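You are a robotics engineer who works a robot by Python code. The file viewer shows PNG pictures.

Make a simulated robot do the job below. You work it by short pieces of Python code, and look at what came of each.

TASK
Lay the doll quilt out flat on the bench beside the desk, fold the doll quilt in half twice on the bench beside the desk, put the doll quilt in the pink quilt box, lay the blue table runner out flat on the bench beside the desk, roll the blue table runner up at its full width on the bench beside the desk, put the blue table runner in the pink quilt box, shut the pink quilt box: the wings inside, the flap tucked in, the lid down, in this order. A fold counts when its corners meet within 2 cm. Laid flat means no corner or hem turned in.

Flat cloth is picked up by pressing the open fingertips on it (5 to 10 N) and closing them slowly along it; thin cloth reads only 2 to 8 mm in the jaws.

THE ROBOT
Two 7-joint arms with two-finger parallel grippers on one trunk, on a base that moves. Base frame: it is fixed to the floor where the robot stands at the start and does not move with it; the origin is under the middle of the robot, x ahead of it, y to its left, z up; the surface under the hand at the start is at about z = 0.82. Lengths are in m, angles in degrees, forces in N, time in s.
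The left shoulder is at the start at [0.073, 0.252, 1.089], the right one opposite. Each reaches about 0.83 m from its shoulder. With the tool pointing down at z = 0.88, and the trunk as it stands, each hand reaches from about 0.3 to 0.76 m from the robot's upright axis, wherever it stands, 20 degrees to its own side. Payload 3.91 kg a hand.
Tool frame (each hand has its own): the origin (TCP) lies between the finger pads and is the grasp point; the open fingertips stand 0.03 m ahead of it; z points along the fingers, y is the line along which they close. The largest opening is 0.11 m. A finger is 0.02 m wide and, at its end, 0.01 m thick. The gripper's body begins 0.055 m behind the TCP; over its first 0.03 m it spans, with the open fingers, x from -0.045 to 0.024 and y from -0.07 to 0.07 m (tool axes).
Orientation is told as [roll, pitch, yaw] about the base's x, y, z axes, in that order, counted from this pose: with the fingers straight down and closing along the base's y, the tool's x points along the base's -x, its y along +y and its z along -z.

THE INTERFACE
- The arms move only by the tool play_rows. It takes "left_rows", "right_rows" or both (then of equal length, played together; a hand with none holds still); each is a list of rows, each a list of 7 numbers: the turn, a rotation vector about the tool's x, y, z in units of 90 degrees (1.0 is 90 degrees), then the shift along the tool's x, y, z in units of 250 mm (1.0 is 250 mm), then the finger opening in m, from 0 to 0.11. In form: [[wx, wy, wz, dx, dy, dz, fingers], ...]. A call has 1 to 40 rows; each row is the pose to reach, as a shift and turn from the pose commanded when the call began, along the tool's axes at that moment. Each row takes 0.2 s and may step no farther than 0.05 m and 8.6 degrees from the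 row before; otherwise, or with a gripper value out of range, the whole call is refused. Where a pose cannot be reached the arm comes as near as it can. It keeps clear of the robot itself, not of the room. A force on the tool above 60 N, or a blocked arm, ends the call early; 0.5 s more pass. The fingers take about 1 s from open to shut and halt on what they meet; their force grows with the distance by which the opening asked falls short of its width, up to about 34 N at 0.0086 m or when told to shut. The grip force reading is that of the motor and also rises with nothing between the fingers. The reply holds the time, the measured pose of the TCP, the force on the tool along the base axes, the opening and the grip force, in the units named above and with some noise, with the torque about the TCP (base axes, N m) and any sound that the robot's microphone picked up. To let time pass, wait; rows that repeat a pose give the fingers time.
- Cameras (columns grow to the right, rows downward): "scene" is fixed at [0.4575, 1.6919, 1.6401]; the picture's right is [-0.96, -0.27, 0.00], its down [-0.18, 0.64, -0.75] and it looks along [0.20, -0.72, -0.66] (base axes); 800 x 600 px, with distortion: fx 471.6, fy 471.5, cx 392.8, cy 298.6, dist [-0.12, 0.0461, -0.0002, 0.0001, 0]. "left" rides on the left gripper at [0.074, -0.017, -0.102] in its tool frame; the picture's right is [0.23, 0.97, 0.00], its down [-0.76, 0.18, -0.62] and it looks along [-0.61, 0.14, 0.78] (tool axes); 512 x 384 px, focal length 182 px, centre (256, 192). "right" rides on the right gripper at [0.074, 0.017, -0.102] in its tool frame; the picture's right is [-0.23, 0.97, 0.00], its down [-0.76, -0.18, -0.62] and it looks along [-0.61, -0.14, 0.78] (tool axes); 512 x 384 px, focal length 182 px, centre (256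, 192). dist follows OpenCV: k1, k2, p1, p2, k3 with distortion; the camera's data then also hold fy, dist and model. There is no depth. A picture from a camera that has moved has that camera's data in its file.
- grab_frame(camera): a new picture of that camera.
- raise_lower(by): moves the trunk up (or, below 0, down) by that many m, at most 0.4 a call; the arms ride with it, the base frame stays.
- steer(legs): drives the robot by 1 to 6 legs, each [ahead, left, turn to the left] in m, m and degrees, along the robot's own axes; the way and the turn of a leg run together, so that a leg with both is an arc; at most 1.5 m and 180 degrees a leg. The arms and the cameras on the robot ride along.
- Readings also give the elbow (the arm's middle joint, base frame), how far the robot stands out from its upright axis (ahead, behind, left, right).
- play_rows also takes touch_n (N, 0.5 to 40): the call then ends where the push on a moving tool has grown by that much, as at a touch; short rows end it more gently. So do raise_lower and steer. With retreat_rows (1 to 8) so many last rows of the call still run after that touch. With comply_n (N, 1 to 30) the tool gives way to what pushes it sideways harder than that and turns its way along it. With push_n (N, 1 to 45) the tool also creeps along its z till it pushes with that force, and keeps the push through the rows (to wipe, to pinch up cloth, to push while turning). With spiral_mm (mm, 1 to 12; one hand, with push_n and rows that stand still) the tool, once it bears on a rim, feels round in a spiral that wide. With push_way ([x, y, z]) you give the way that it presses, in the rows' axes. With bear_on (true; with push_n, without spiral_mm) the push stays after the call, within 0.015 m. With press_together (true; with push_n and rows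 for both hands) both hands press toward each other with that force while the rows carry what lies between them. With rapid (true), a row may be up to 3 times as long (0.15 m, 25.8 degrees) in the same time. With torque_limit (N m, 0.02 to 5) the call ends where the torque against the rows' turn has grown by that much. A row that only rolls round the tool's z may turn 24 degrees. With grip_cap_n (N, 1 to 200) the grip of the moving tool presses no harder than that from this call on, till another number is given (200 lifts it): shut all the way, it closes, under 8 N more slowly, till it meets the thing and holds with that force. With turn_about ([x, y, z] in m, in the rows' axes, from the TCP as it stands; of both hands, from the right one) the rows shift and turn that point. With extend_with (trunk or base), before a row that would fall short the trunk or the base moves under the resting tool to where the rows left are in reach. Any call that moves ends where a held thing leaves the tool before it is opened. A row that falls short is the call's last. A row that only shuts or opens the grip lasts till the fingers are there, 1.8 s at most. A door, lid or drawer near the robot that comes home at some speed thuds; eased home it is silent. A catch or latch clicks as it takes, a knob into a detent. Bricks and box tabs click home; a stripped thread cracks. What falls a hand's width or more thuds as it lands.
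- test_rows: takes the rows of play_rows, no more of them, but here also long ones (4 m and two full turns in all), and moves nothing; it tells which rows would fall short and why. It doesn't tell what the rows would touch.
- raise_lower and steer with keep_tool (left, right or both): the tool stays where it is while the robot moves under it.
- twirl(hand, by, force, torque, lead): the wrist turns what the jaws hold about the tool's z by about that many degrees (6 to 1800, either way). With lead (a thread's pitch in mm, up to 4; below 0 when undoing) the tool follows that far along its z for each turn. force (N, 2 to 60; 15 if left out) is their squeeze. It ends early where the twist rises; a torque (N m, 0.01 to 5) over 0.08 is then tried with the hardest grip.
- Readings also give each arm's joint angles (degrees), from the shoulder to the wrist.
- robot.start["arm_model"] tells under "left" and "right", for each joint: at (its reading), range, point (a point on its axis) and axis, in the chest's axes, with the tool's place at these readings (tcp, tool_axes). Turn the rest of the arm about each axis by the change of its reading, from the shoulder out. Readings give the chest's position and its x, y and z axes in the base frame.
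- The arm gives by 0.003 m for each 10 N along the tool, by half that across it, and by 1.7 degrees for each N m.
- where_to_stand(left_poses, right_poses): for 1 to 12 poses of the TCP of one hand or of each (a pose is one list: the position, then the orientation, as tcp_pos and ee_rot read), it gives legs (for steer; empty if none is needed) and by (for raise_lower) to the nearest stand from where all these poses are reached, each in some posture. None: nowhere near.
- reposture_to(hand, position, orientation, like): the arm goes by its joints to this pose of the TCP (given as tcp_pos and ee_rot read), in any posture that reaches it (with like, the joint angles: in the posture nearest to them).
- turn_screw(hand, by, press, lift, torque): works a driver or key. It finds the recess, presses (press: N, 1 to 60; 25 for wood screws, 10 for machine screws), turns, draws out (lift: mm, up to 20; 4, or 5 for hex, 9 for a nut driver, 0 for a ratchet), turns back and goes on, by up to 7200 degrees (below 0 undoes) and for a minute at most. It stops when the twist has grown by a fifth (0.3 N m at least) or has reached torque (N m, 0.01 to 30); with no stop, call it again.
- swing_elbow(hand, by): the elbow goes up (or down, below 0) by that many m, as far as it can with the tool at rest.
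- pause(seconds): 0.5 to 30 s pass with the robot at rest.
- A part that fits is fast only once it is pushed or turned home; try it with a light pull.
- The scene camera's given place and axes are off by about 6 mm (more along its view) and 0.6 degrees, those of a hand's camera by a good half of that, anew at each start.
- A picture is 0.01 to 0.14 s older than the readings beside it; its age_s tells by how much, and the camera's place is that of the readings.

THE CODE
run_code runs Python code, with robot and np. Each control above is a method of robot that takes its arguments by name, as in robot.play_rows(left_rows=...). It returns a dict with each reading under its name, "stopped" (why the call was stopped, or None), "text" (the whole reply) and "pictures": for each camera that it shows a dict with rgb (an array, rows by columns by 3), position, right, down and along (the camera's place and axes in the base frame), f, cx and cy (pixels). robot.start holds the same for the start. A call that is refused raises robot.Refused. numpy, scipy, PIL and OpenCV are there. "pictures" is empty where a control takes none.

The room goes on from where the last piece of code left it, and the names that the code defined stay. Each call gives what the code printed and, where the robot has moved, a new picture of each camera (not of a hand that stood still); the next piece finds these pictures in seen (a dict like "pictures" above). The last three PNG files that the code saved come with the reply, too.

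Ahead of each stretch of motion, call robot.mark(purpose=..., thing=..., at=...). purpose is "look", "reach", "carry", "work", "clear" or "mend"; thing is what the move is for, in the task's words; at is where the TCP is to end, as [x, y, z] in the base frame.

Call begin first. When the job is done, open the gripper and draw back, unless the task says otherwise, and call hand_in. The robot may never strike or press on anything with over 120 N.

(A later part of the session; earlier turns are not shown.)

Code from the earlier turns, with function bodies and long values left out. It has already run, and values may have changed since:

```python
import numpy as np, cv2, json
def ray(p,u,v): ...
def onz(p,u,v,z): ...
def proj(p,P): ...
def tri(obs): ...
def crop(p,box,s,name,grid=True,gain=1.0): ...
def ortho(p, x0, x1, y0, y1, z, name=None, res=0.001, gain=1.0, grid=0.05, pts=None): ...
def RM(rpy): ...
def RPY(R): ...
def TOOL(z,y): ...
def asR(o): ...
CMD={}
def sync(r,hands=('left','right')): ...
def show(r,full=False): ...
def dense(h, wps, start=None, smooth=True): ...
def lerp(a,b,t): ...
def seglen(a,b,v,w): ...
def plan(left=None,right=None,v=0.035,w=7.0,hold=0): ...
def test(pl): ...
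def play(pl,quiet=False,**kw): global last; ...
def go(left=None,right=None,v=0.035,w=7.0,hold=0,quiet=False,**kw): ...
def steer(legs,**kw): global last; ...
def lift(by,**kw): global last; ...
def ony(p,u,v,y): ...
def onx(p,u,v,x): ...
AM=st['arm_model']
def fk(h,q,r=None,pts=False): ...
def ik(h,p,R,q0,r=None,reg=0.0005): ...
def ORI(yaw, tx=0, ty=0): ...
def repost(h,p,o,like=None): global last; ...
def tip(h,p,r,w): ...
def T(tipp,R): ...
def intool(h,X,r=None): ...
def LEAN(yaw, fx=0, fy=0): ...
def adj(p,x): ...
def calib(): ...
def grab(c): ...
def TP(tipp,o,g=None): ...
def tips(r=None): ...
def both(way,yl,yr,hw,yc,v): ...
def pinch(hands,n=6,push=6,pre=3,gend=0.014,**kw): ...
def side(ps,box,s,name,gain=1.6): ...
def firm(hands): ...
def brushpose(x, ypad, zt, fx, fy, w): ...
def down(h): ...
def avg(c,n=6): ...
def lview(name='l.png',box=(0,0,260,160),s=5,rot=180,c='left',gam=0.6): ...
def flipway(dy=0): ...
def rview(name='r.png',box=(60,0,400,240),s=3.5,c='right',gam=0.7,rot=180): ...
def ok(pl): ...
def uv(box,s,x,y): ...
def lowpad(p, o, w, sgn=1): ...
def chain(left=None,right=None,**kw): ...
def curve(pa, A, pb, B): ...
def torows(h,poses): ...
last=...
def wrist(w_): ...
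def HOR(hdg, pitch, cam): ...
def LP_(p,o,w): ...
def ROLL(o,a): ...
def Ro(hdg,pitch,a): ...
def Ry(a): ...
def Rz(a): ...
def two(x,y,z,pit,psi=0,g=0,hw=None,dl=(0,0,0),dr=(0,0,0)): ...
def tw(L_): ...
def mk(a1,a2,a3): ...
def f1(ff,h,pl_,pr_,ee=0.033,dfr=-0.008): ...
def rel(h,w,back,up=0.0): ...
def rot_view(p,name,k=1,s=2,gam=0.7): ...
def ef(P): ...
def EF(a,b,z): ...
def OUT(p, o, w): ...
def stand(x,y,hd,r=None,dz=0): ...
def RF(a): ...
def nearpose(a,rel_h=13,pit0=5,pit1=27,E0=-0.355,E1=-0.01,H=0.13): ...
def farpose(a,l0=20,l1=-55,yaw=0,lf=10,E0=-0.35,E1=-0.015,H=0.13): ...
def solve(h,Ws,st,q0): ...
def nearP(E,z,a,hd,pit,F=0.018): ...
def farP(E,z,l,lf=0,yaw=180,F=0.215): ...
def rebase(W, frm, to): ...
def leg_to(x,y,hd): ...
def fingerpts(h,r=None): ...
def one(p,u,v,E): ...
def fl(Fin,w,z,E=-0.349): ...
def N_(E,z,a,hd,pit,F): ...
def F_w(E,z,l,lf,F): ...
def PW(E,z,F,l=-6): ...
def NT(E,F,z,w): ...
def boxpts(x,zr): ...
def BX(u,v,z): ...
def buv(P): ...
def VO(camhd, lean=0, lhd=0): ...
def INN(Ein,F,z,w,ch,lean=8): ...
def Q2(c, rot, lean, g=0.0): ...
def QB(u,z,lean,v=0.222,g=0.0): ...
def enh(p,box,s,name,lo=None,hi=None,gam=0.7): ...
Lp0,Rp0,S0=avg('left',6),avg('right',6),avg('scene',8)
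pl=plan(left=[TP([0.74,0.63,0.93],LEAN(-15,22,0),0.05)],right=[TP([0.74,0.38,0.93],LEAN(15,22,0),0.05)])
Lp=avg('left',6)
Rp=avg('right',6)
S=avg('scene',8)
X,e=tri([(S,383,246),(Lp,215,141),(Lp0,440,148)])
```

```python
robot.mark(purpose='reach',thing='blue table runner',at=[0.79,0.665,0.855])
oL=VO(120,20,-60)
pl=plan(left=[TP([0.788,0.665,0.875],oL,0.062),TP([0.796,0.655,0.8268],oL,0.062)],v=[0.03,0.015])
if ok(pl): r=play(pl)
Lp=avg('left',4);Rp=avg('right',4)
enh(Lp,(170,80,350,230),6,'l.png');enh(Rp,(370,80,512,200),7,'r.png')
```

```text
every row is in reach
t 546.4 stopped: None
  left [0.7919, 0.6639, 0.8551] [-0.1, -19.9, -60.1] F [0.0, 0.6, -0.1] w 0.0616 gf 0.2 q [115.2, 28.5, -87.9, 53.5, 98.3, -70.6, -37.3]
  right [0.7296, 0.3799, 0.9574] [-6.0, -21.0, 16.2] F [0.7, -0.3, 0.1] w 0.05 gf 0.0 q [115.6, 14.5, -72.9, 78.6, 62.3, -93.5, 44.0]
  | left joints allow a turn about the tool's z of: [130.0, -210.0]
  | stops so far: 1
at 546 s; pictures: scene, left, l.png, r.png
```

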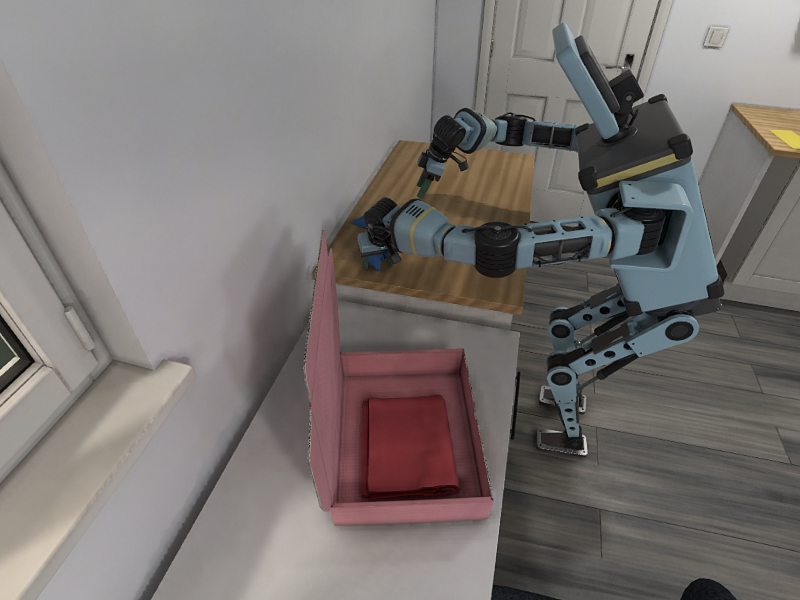

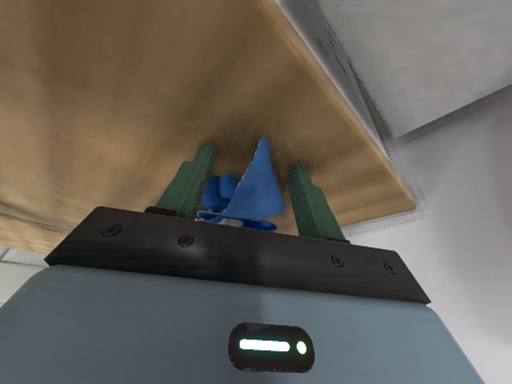

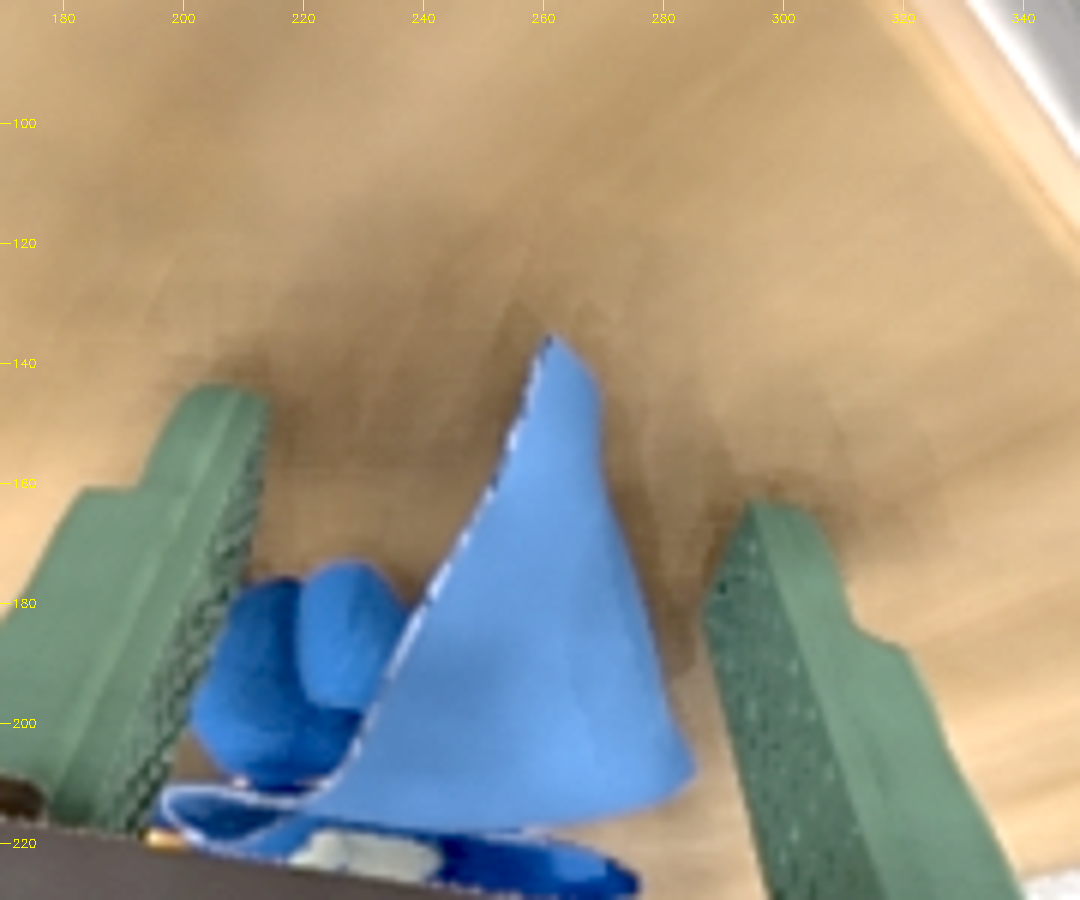

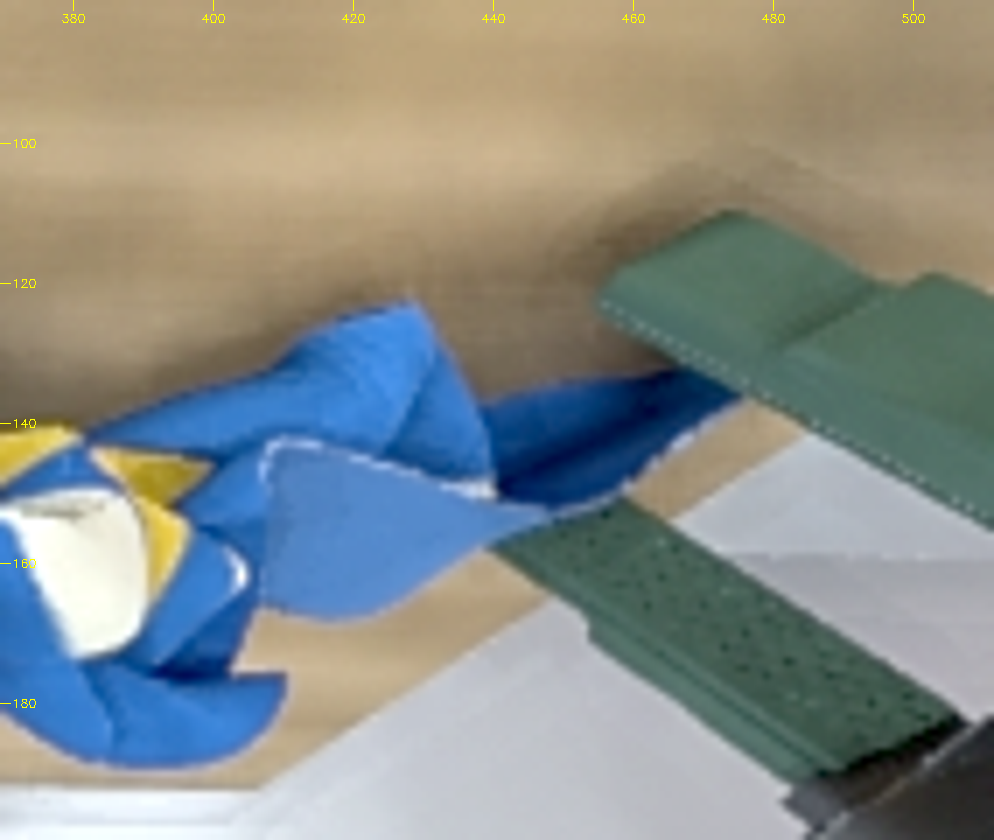

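```python
p,R_,g=CMD['left'];p=p+R_[:,1]*0.002
pl={'left':[(p,R_,x) for x in (0.05,0.038,0.026,0.016,0.008,0.0,0.0)]}
r=play(pl,grip_cap_n=30)
def HT(hdg,pitch):
    # camera on top, pointing along hdg, pitched down
    return ORI(hdg+180,-(90-pitch),0)
print(np.round(HT(0,10),3))
Wl=[TP([0.785,0.645,0.90],VO(115,20,-45),0),TP([0.73,0.61,1.08],VO(100,35,-20),0),TP([0.63,0.58,1.31],VO(90,50,-5),0)]
Wr=[TP([0.70,0.36,0.96],LEAN(25,30,5),0.05),TP([0.60,0.36,1.04],LEAN(45,45,20),0.05),TP([0.53,0.40,1.12],HT(55,10),0.05)]
print([ (np.round(q),round(e,4) if np.ndim(e)==0 else e,round(m)) for q,e,m in solve('left',Wl,last,last['left_joint angles'])])
print([ (np.round(q),e,round(m)) for q,e,m in solve('right',Wr,last,last['right_joint angles'])])
Lp=avg('left',3);enh(Lp,(170,80,350,230),6,'l.png')
```

```text
t 549.1 stopped: None
  left [0.7937, 0.6645, 0.8564] [-0.1, -19.9, -60.2] F [-0.4, -0.1, 1.8] w 0.0024 gf 34.0 q [115.2, 28.2, -87.6, 52.5, 98.4, -70.7, -38.0]
  right [0.7295, 0.3798, 0.9574] [-6.0, -21.0, 16.2] F [-0.1, -0.8, -0.5] w 0.05 gf 0.0 q [115.6, 14.5, -72.9, 78.6, 62.3, -93.5, 44.0]
  | left joints allow a turn about the tool's z of: [130.0, -210.0]
  | stops so far: 1
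[[ 0.174 -0.     0.985]
 [-0.    -1.    -0.   ]
 [ 0.985  0.    -0.174]]
[(array([122.,  33., -88.,  66.,  94., -73., -32.]), 0.0, 42), (array([138.,  40., -84.,  93.,  84., -78., -24.]), 0.0, 32), (array([163.,  32., -78.,  93.,  86., -95., -28.]), 0.0, 7)]
[(array([115.,  25., -71.,  99.,  60., -92.,  43.]), 0.0, 23), (array([117.,  38., -65., 131.,  57., -89.,  42.]), 0.0, 13), (array([  92.,   43.,  -38.,  142.,   58.,  -58., -145.]), 0.676, 2)]
at 549 s; pictures: scene, left, l.png
```

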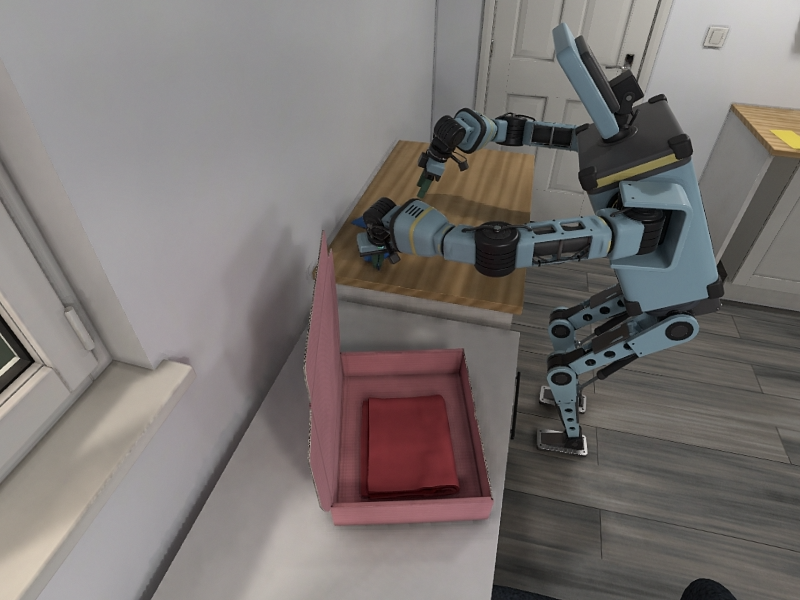

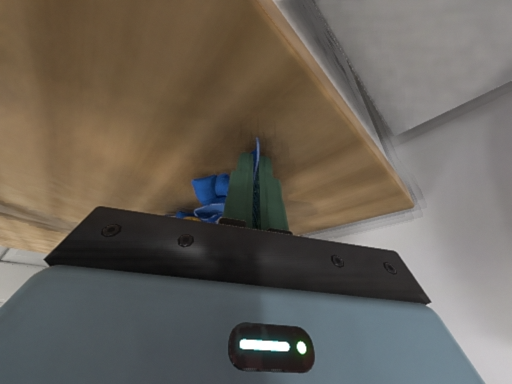

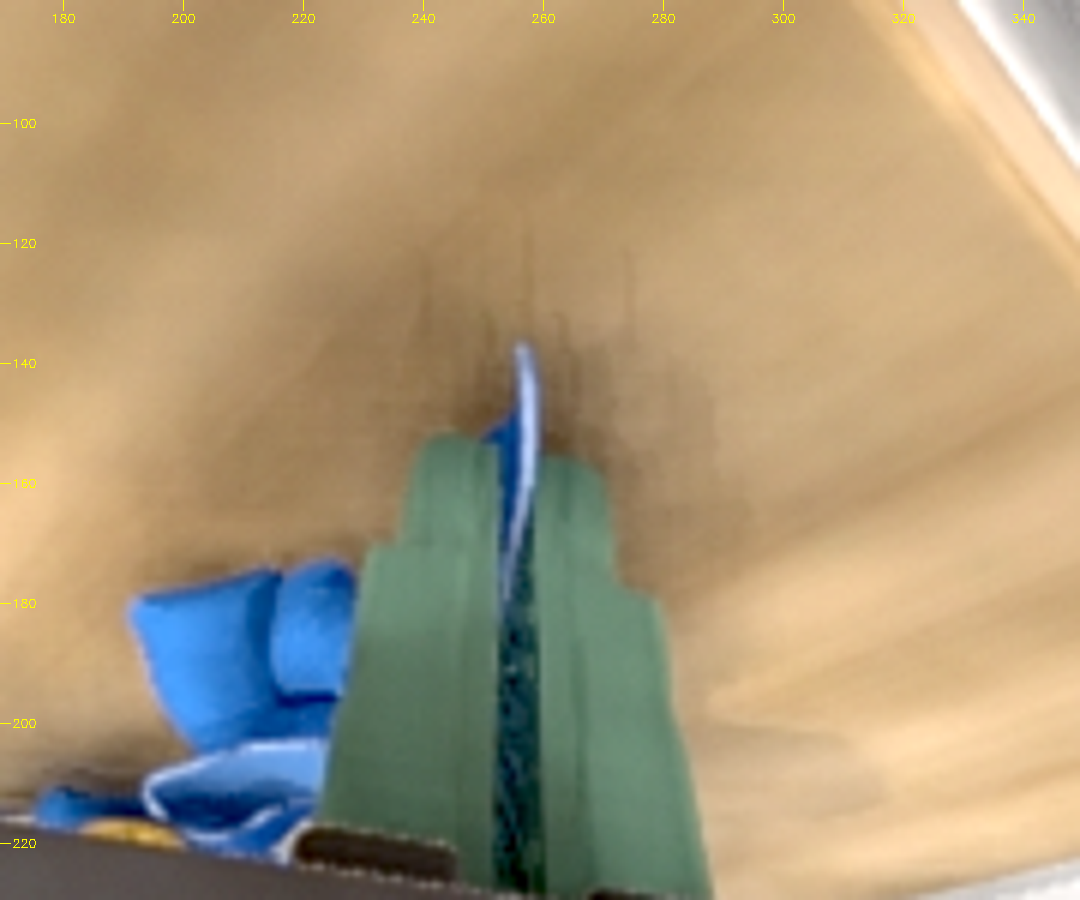

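```python
Wl=[TP([0.785,0.645,0.90],VO(115,20,-45),0),TP([0.74,0.60,1.08],VO(100,38,-20),0),TP([0.67,0.58,1.32],VO(90,60,-5),0)]
Wr=[TP([0.72,0.37,0.95],LEAN(20,27,5),0.05),TP([0.66,0.35,1.0],ORI(30,38),0.05),TP([0.61,0.35,1.08],ORI(45,52),0.05)]
print([ (np.round(q),e,round(m)) for q,e,m in solve('left',Wl,last,last['left_joint angles'])])
print([ (np.round(q),e,round(m)) for q,e,m in solve('right',Wr,last,last['right_joint angles'])])
robot.mark(purpose='carry',thing='blue table runner',at=[0.645,0.58,1.335])
pl=plan(left=Wl,right=Wr,v=[0.02,0.028,0.028],hold=2)
if ok(pl): r=play(pl)
S=avg('scene',4);Lp=avg('left',3);Rp=avg('right',3)
enh(S,(320,40,540,290),4,'s.png');rot_view(Rp,'r.png',2)
```

```text
[(array([122.,  33., -88.,  66.,  94., -73., -32.]), 0.0, 42), (array([137.,  39., -84.,  94.,  82., -75., -23.]), 0.0, 33), (array([161.,  33., -79.,  94.,  76., -87., -28.]), 0.0, 9)]
[(array([115.,  22., -71.,  91.,  62., -91.,  44.]), 0.0, 24), (array([112.,  35., -63., 113.,  65., -85.,  42.]), 0.0, 30), (array([111.,  44., -52., 124.,  74., -75.,  32.]), 0.0, 20)]
every row is in reach
t 553.8 stopped: None
  left [0.6469, 0.5812, 1.335] [59.8, -4.0, -92.4] F [1.0, -0.9, 0.0] w 0.0024 gf 34.5 q [155.4, 31.6, -71.8, 94.0, 71.0, -92.1, -29.6]
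  right [0.5928, 0.3329, 1.0986] [-0.4, -51.9, 45.1] F [0.6, -0.6, 0.8] w 0.05 gf 0.2 q [112.5, 44.7, -53.8, 124.6, 74.1, -74.4, 32.6]
  | left joints allow a turn about the tool's z of: [140.0, -210.0]
  | right joints allow a turn about the tool's z of: [160.0, -210.0]
  | stops so far: 1
at 559 s; pictures: scene, right, left, s.png, r.png
```

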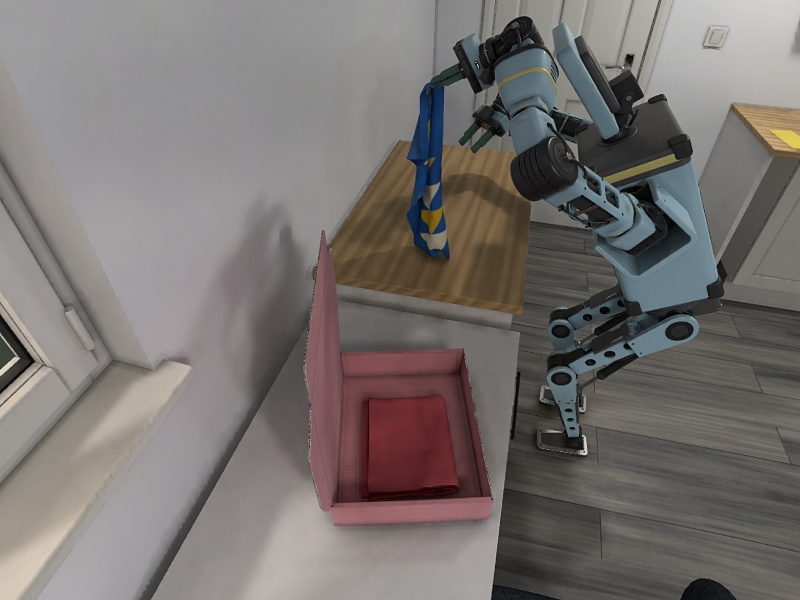

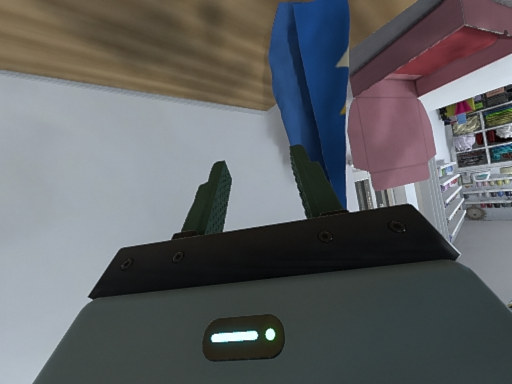

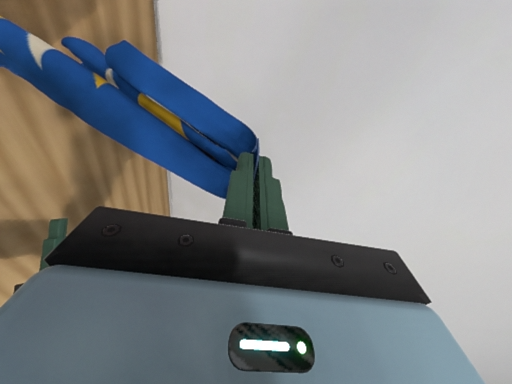

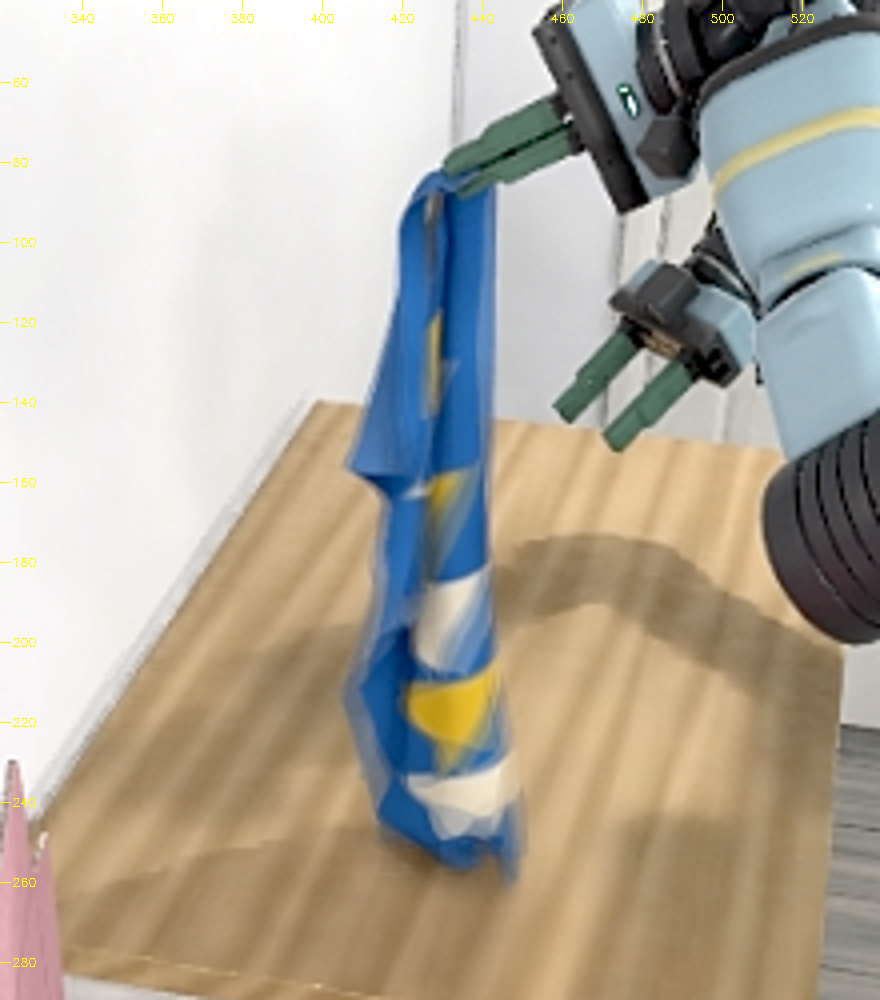

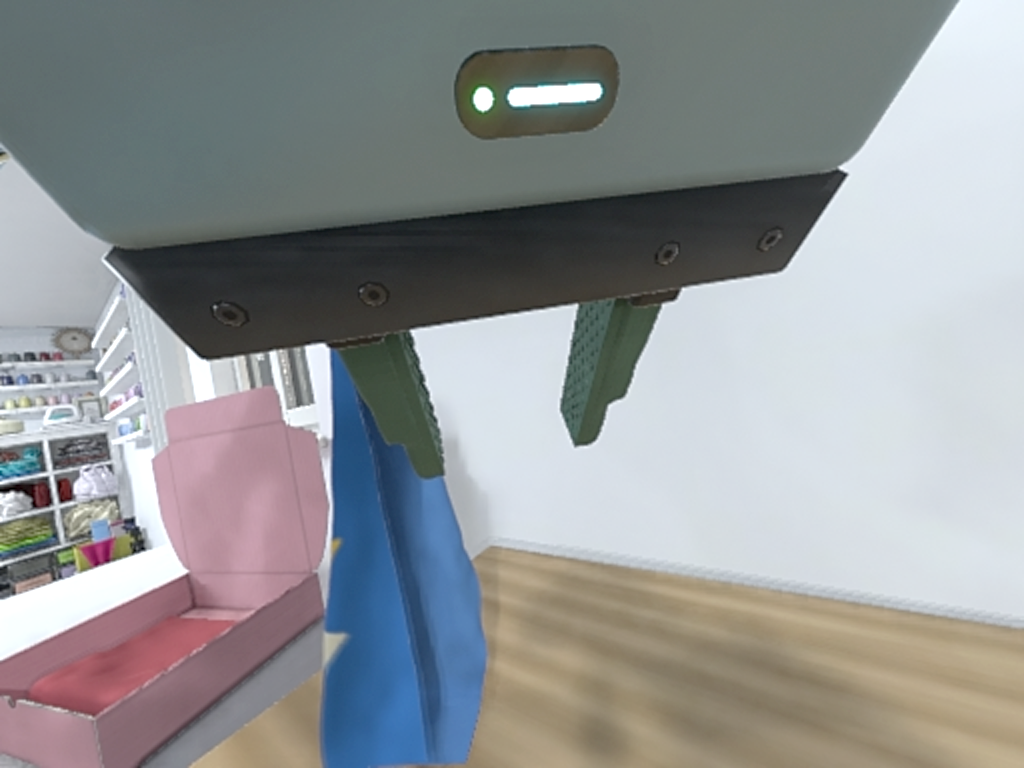

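```python
import time
time.sleep(2.5)
S=grab('scene');Lp=grab('left');Rp=grab('right')
enh(S,(385,70,475,280),6,'s.png');enh(Lp,(0,0,280,220),4,'l.png');enh(Rp,(240,0,380,220),5,'r.png')
```

```text
at 559 s; pictures: s.png, l.png, r.png
```

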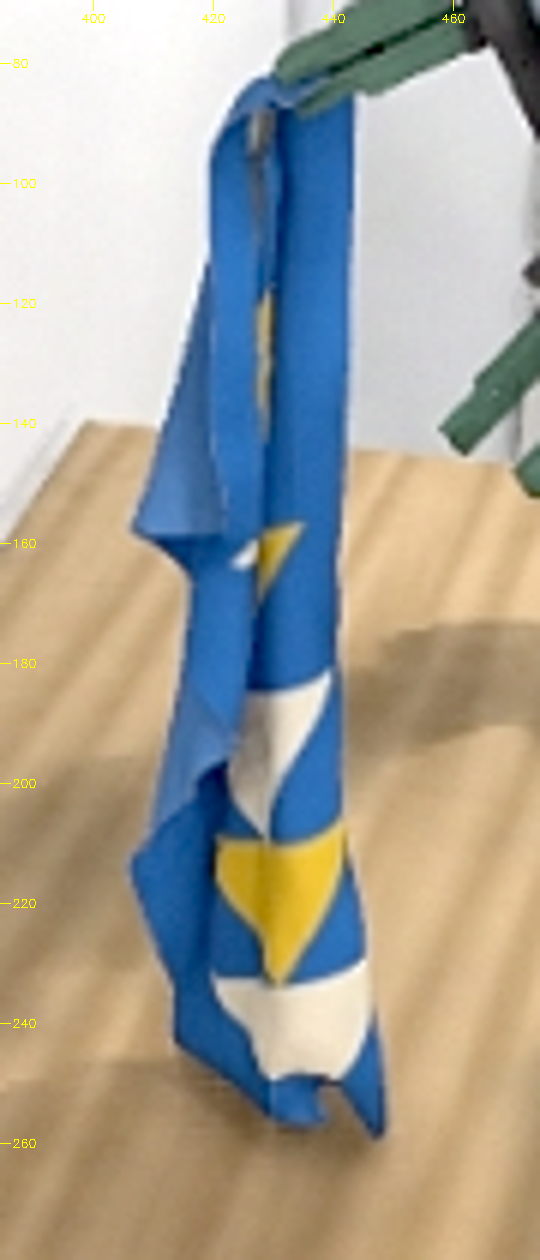

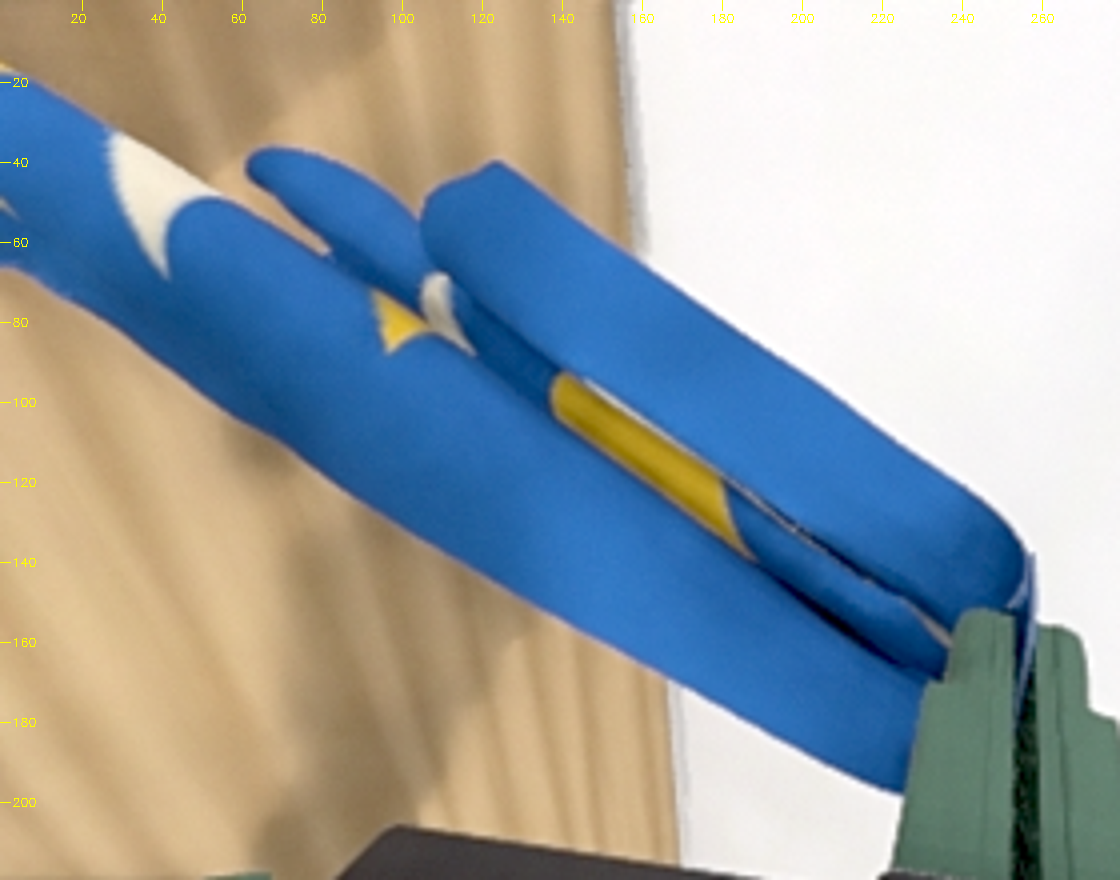

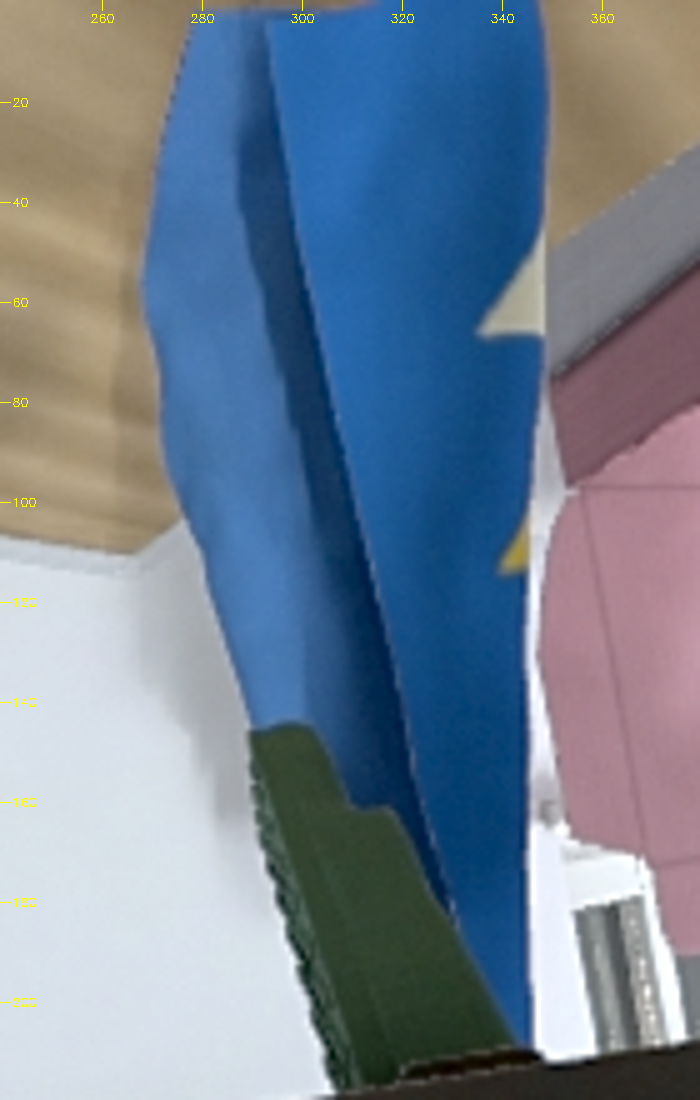

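```python
S=avg('scene',6);Lp=avg('left',4);Rp=avg('right',4)
for a in [(421,158),(406,158),(416,165)]:
    for b in [(124,40),(105,52),(62,40)]:
        print(a,b,tri([(S,*a),(Lp,*b)]))
print(tips())
print('long corner',tri([(S,448,259),(Rp,293,4)]))
print(tri([(S,413,244),(Rp,278,2)]),tri([(S,406,212),(Rp,268,57)]))
enh(S,(398,80,448,200),10,'s.png',gam=0.8)
```

```text
(421, 158) (124, 40) (array([0.6855, 0.6174, 1.1507]), [0.0018, 0.0018])
(421, 158) (105, 52) (array([0.6811, 0.6032, 1.1404]), [0.0101, 0.0101])
(421, 158) (62, 40) (array([0.6657, 0.6098, 1.1402]), [0.0242, 0.0242])
(406, 158) (124, 40) (array([0.7118, 0.6125, 1.136 ]), [0.0168, 0.0168])
(406, 158) (105, 52) (array([0.7061, 0.5985, 1.1267]), [0.0262, 0.0262])
(406, 158) (62, 40) (array([0.6875, 0.6085, 1.1305]), [0.0413, 0.0413])
(416, 165) (124, 40) (array([0.6986, 0.613 , 1.1286]), [0.0017, 0.0017])
(416, 165) (105, 52) (array([0.694 , 0.5972, 1.1169]), [0.0109, 0.0109])
(416, 165) (62, 40) (array([0.6769, 0.6046, 1.1169]), [0.0264, 0.0264])
{'left': array([0.6728, 0.5791, 1.3199]), 'right': array([0.6096, 0.3495, 1.0801])}
long corner (array([0.6348, 0.5238, 0.8056]), [0.0248, 0.0248])
(array([0.7033, 0.5101, 0.8051]), [0.0263, 0.0263]) (array([0.731 , 0.4886, 0.8938]), [0.0315, 0.0315])
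at 559 s; pictures: s.png
```

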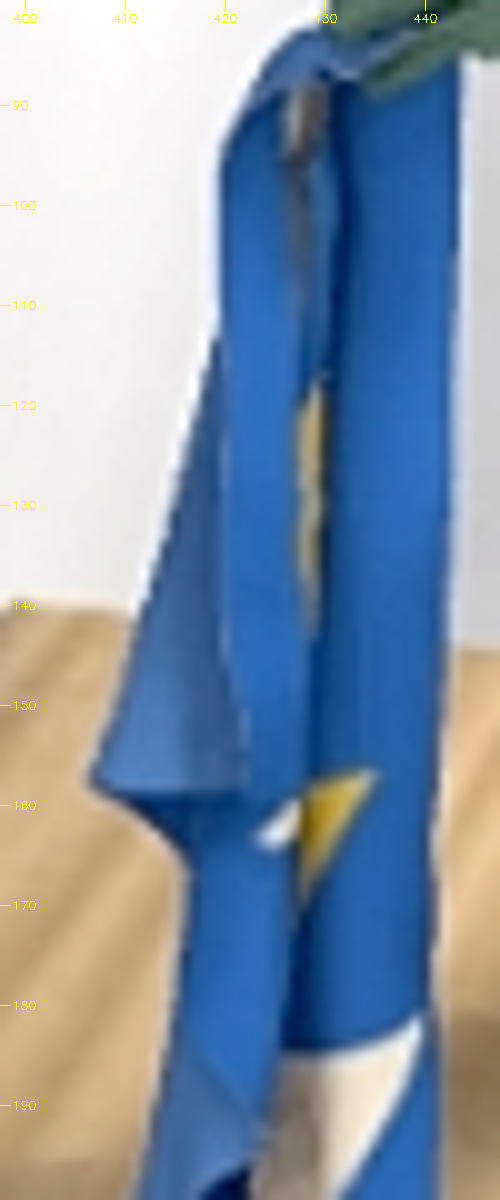

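```python
for h in('left','right'): print(h,np.round(AM[h]['range']))
print(np.round(AM['left']['point'],3),np.round(AM['left']['axis'],2),AM['left']['at'])
for hd,pt,P in [(-60,40,[0.62,0.50,1.32]),(-60,30,[0.62,0.50,1.32]),(-75,30,[0.60,0.50,1.32]),(-90,30,[0.56,0.50,1.32]),(-75,20,[0.60,0.50,1.32])]:
    W1=TP(P,HT(hd,pt),0);Ws=[lerp(CMD['left'],W1,t) for t in(.25,.5,.75,1)]
    print(hd,pt,[(np.round(q),e,round(m)) for q,e,m in solve('left',Ws,last,last['left_joint angles'])][1::2])
```

```text
left [[ -66.  170.]
 [ -23.  147.]
 [-147.  147.]
 [   2.  144.]
 [-164.  164.]
 [-115.  115.]
 [-172.  172.]]
right [[ -66.  170.]
 [ -23.  147.]
 [-147.  147.]
 [   2.  144.]
 [-164.  164.]
 [-115.  115.]
 [-172.  172.]]
[[ 0.02   0.182  0.   ]
 [ 0.02   0.252  0.   ]
 [-0.04   0.33   0.016]
 [-0.168  0.516  0.082]
 [-0.111  0.516  0.167]
 [ 0.032  0.468  0.312]
 [ 0.06   0.468  0.265]] [[ 0.   -1.    0.  ]
 [ 0.26  0.    0.96]
 [ 0.6  -0.78 -0.17]
 [ 0.66  0.61 -0.44]
 [-0.68  0.23 -0.7 ]
 [-0.2  -0.97 -0.12]
 [-0.51 -0.    0.86]] [74.69, 128.84, -14.77, 118.41, 132.07, -104.6, 13.79]
-60 40 [(array([148.,  39., -64.,  99.,  84., -72., -98.]), 0.0, 22), (array([ 137.,   20.,  -37.,   81.,   90.,  -99., -170.]), 0.697, 2)]
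-60 30 [(array([149.,  41., -67., 104.,  78., -67., -92.]), 0.0, 21), (array([ 132.,   24.,  -35.,   89.,   90.,  -90., -170.]), 0.125, 2)]
-75 30 [(array([144.,  44., -63., 105.,  82., -60., -99.]), 0.0, 26), (array([ 125.,   17.,  -22.,   89.,   90.,  -99., -170.]), 2.993, 2)]
-90 30 [(array([ 140.,   47.,  -58.,  108.,   87.,  -55., -105.]), 0.0, 30), (array([ 122.,    5.,   -6.,   89.,   92., -113., -170.]), 4.327, 2)]
-75 20 [(array([145.,  47., -66., 110.,  75., -54., -91.]), 0.0, 25), (array([ 120.,   20.,  -21.,   96.,   90.,  -88., -170.]), 2.681, 2)]
at 559 s; pictures: none, as the robot has not moved
```

```python
Wl=[TP([0.65,0.55,1.39],HOR(-28,18,'L'),0),TP([0.61,0.51,1.46],HOR(-50,5,'L'),0)]
Wr=[TP([0.60,0.35,1.06],ORI(62,64),0.05),TP([0.58,0.36,1.03],ORI(80,76),0.05)]
print([ (np.round(q),e,round(m)) for q,e,m in solve('left',Wl,last,last['left_joint angles'])])
print([ (np.round(q),e,round(m)) for q,e,m in solve('right',Wr,last,last['right_joint angles'])])
print(np.round(CMD['left'][1],2),np.round(HOR(-5,30,'L'),2))
pl=plan(left=Wl,right=Wr,v=0.016,w=4,hold=2);print(len(pl['left']));ok(pl)
```

```text
[(array([152.,  36., -62.,  93.,  78., -75., -52.]), 0.0, 18), (array([147.,  33., -50.,  89.,  89., -62., -68.]), 0.0, 23)]
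[(array([ 97.,  52., -47., 124.,  86., -54.,   6.]), 0.0, 20), (array([ 78.,  47., -34., 118., 108., -52., -31.]), 0.0, 26)]
[[ 0.04  0.5   0.86]
 [ 1.    0.04 -0.08]
 [-0.08  0.86 -0.5 ]] [[ 0.09  0.5   0.86]
 [ 1.   -0.04 -0.08]
 [ 0.    0.87 -0.5 ]]
17
every row is in reach
at 559 s; pictures: scene
```

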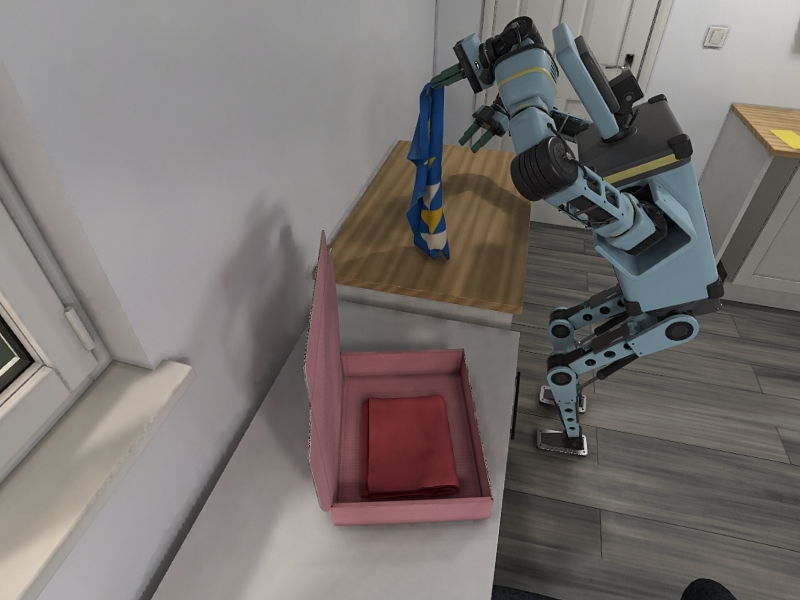

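```python
robot.mark(purpose='reach',thing='blue table runner',at=[0.575,0.33,1.037])
r=play(pl)
time.sleep(3)
S=grab('scene');Lp=grab('left');Rp=grab('right')
enh(S,(400,0,520,260),4,'s.png');rot_view(Rp,'r.png',2)
```

```text
t 562.7 stopped: None
  left [0.5938, 0.5321, 1.4643] [85.1, 0.2, -140.2] F [-0.6, -0.2, -0.4] w 0.0024 gf 33.9 q [148.0, 33.5, -50.7, 88.2, 89.8, -60.7, -69.1]
  right [0.5752, 0.3327, 1.0363] [-0.6, -76.1, 80.3] F [-0.8, 0.2, 0.7] w 0.05 gf 0.1 q [81.8, 51.0, -41.0, 118.5, 111.6, -46.3, -33.3]
  | left joints allow a turn about the tool's z of: [100.0, -240.0]
  | right joints allow a turn about the tool's z of: [240.0, -140.0]
  | stops so far: 1
at 567 s; pictures: scene, right, left, s.png, r.png
```

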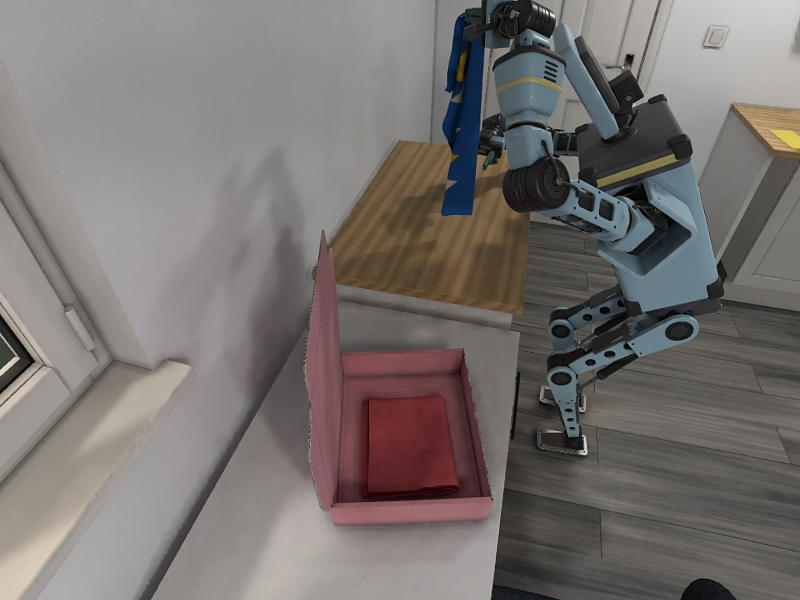

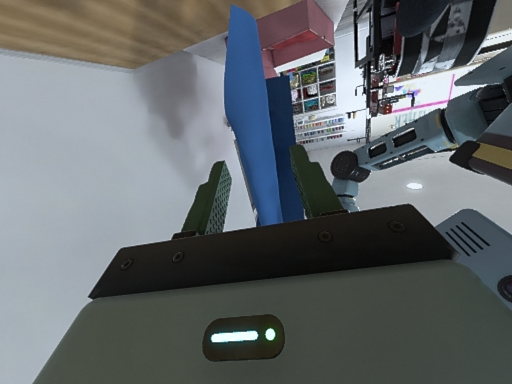

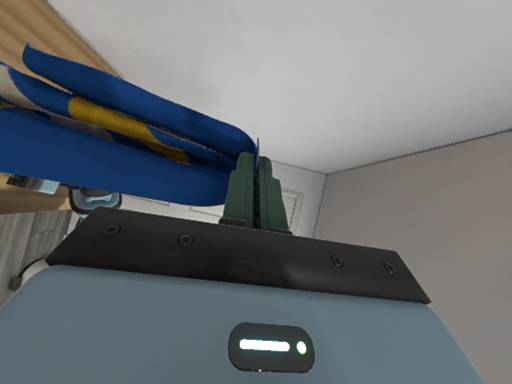

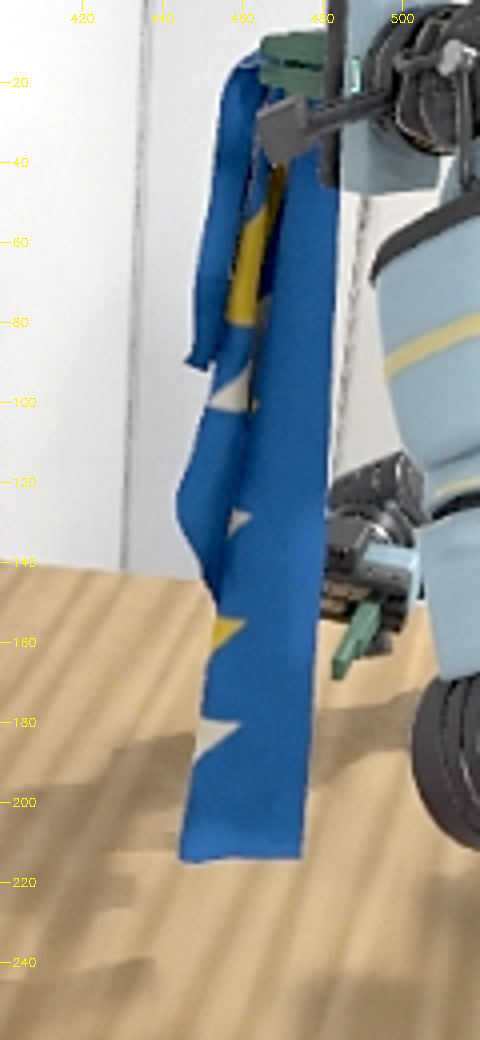

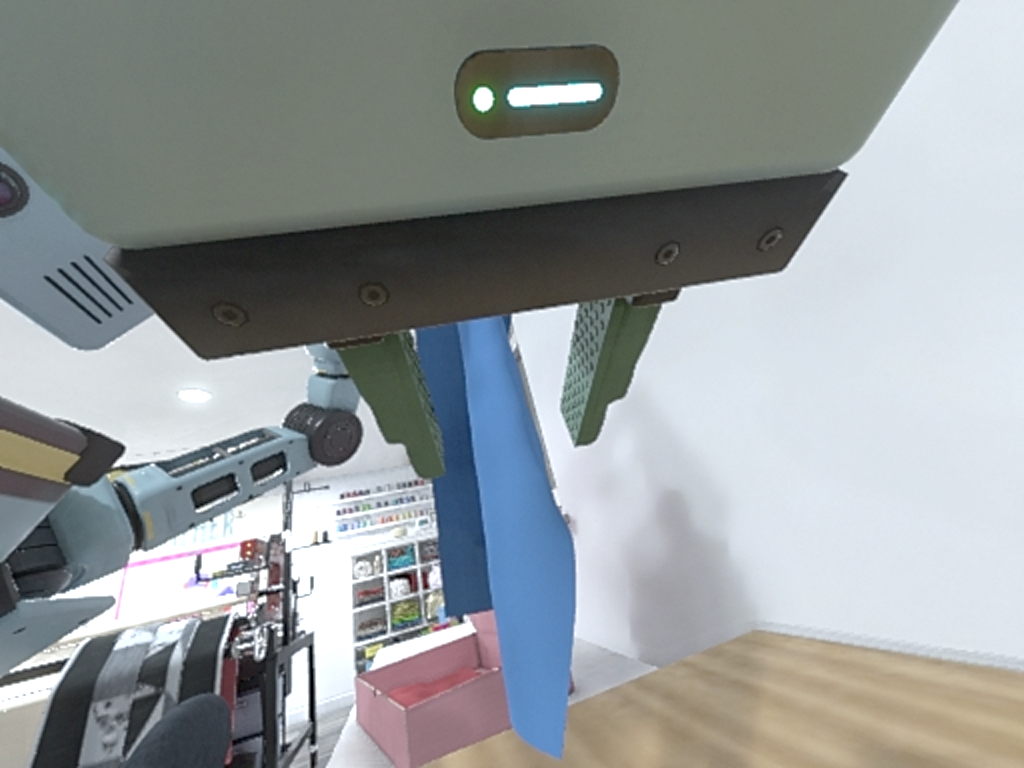

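```python
S=avg('scene',6);Rp=avg('right',4)
enh(S,(430,170,500,230),12,'s.png');enh(Rp,(210,0,320,160),6,'r.png')
Cc,e=tri([(S,475,214),(Rp,289.5,77)]);print(Cc,e)
print(tri([(S,460,214.5),(Rp,266,79)]),tri([(S,452,215),(Rp,266,79)]),tri([(S,444,215),(Rp,255,80)]))
print(tri([(S,444,214),(Rp,232,5)]))
print(tips(),last['left_elbow'],last['right_elbow'])
```

```text
[0.5503 0.5191 0.9591] [0.0022, 0.0022]
(array([0.5876, 0.5258, 0.9535]), [0.0016, 0.0016]) (array([0.5993, 0.5434, 0.9548]), [0.011, 0.011]) (array([0.6194, 0.5493, 0.9527]), [0.0131, 0.0131])
(array([0.6211, 0.4592, 0.8981]), [0.0256, 0.0256])
{'left': array([0.6129, 0.5091, 1.4617]), 'right': array([0.5804, 0.3614, 1.0291])} [0.4167, 0.8551, 1.2318] [0.3503, -0.0622, 0.9594]
at 567 s; pictures: s.png, r.png
```

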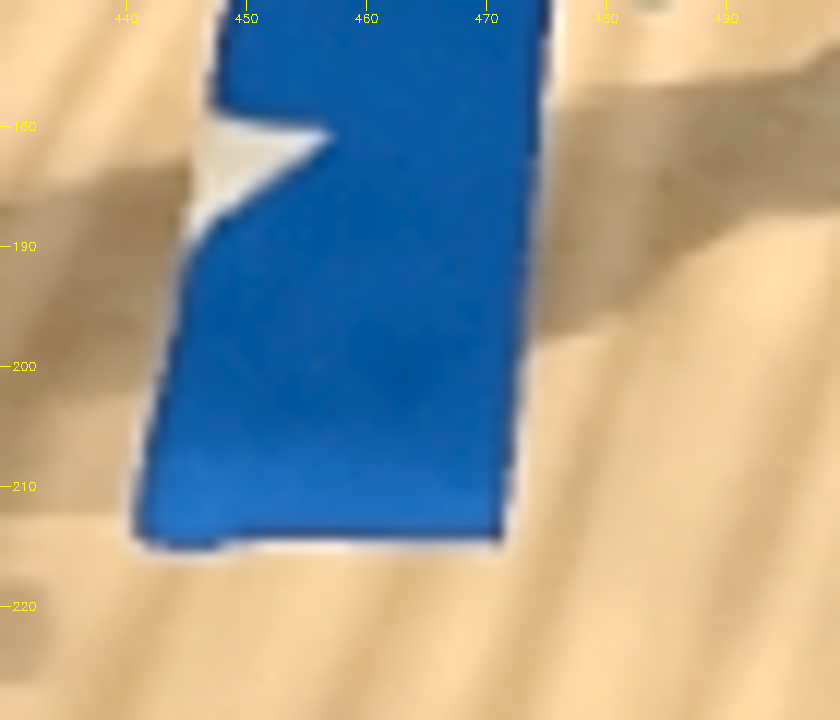

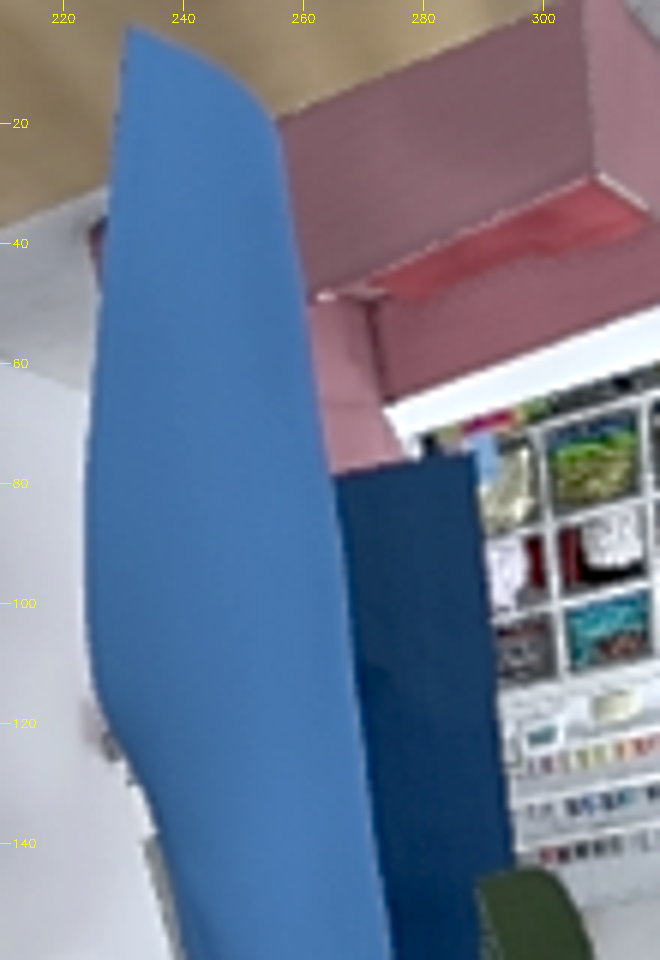

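```python
Wr=[TP([0.53,0.44,1.0],ORI(48,75),0.045),TP([0.527,0.511,0.985],ORI(20,73),0.04)]
print([ (np.round(q),e,round(m)) for q,e,m in solve('right',Wr,last,last['right_joint angles'])])
robot.mark(purpose='reach',thing='blue table runner',at=[0.555,0.517,0.983])
pl=plan(right=Wr,v=0.03,w=7)
if ok(pl): r=play(pl)
S=avg('scene',3);Rp=avg('right',3)
enh(S,(430,150,520,240),9,'s.png');enh(Rp,(170,40,340,230),5,'r.png')
```

```text
[(array([ 48.,  -7., -20., 142.,  28., -90.,  -9.]), 1.779, 2), (array([ 44., -17., -55., 134., -34., -88.,  15.]), 0.0, 6)]
right hand would fall short: row 5, 6, 7, 8, 9 (row 5: joint 4 at its end (1 is at the shoulder); short by 0.016 m and 4.0 degrees; another posture of the arm reaches the last pose; with extend_with the robot looks for a place from which the rows are in reach)
at 567 s; pictures: scene, s.png, r.png
```

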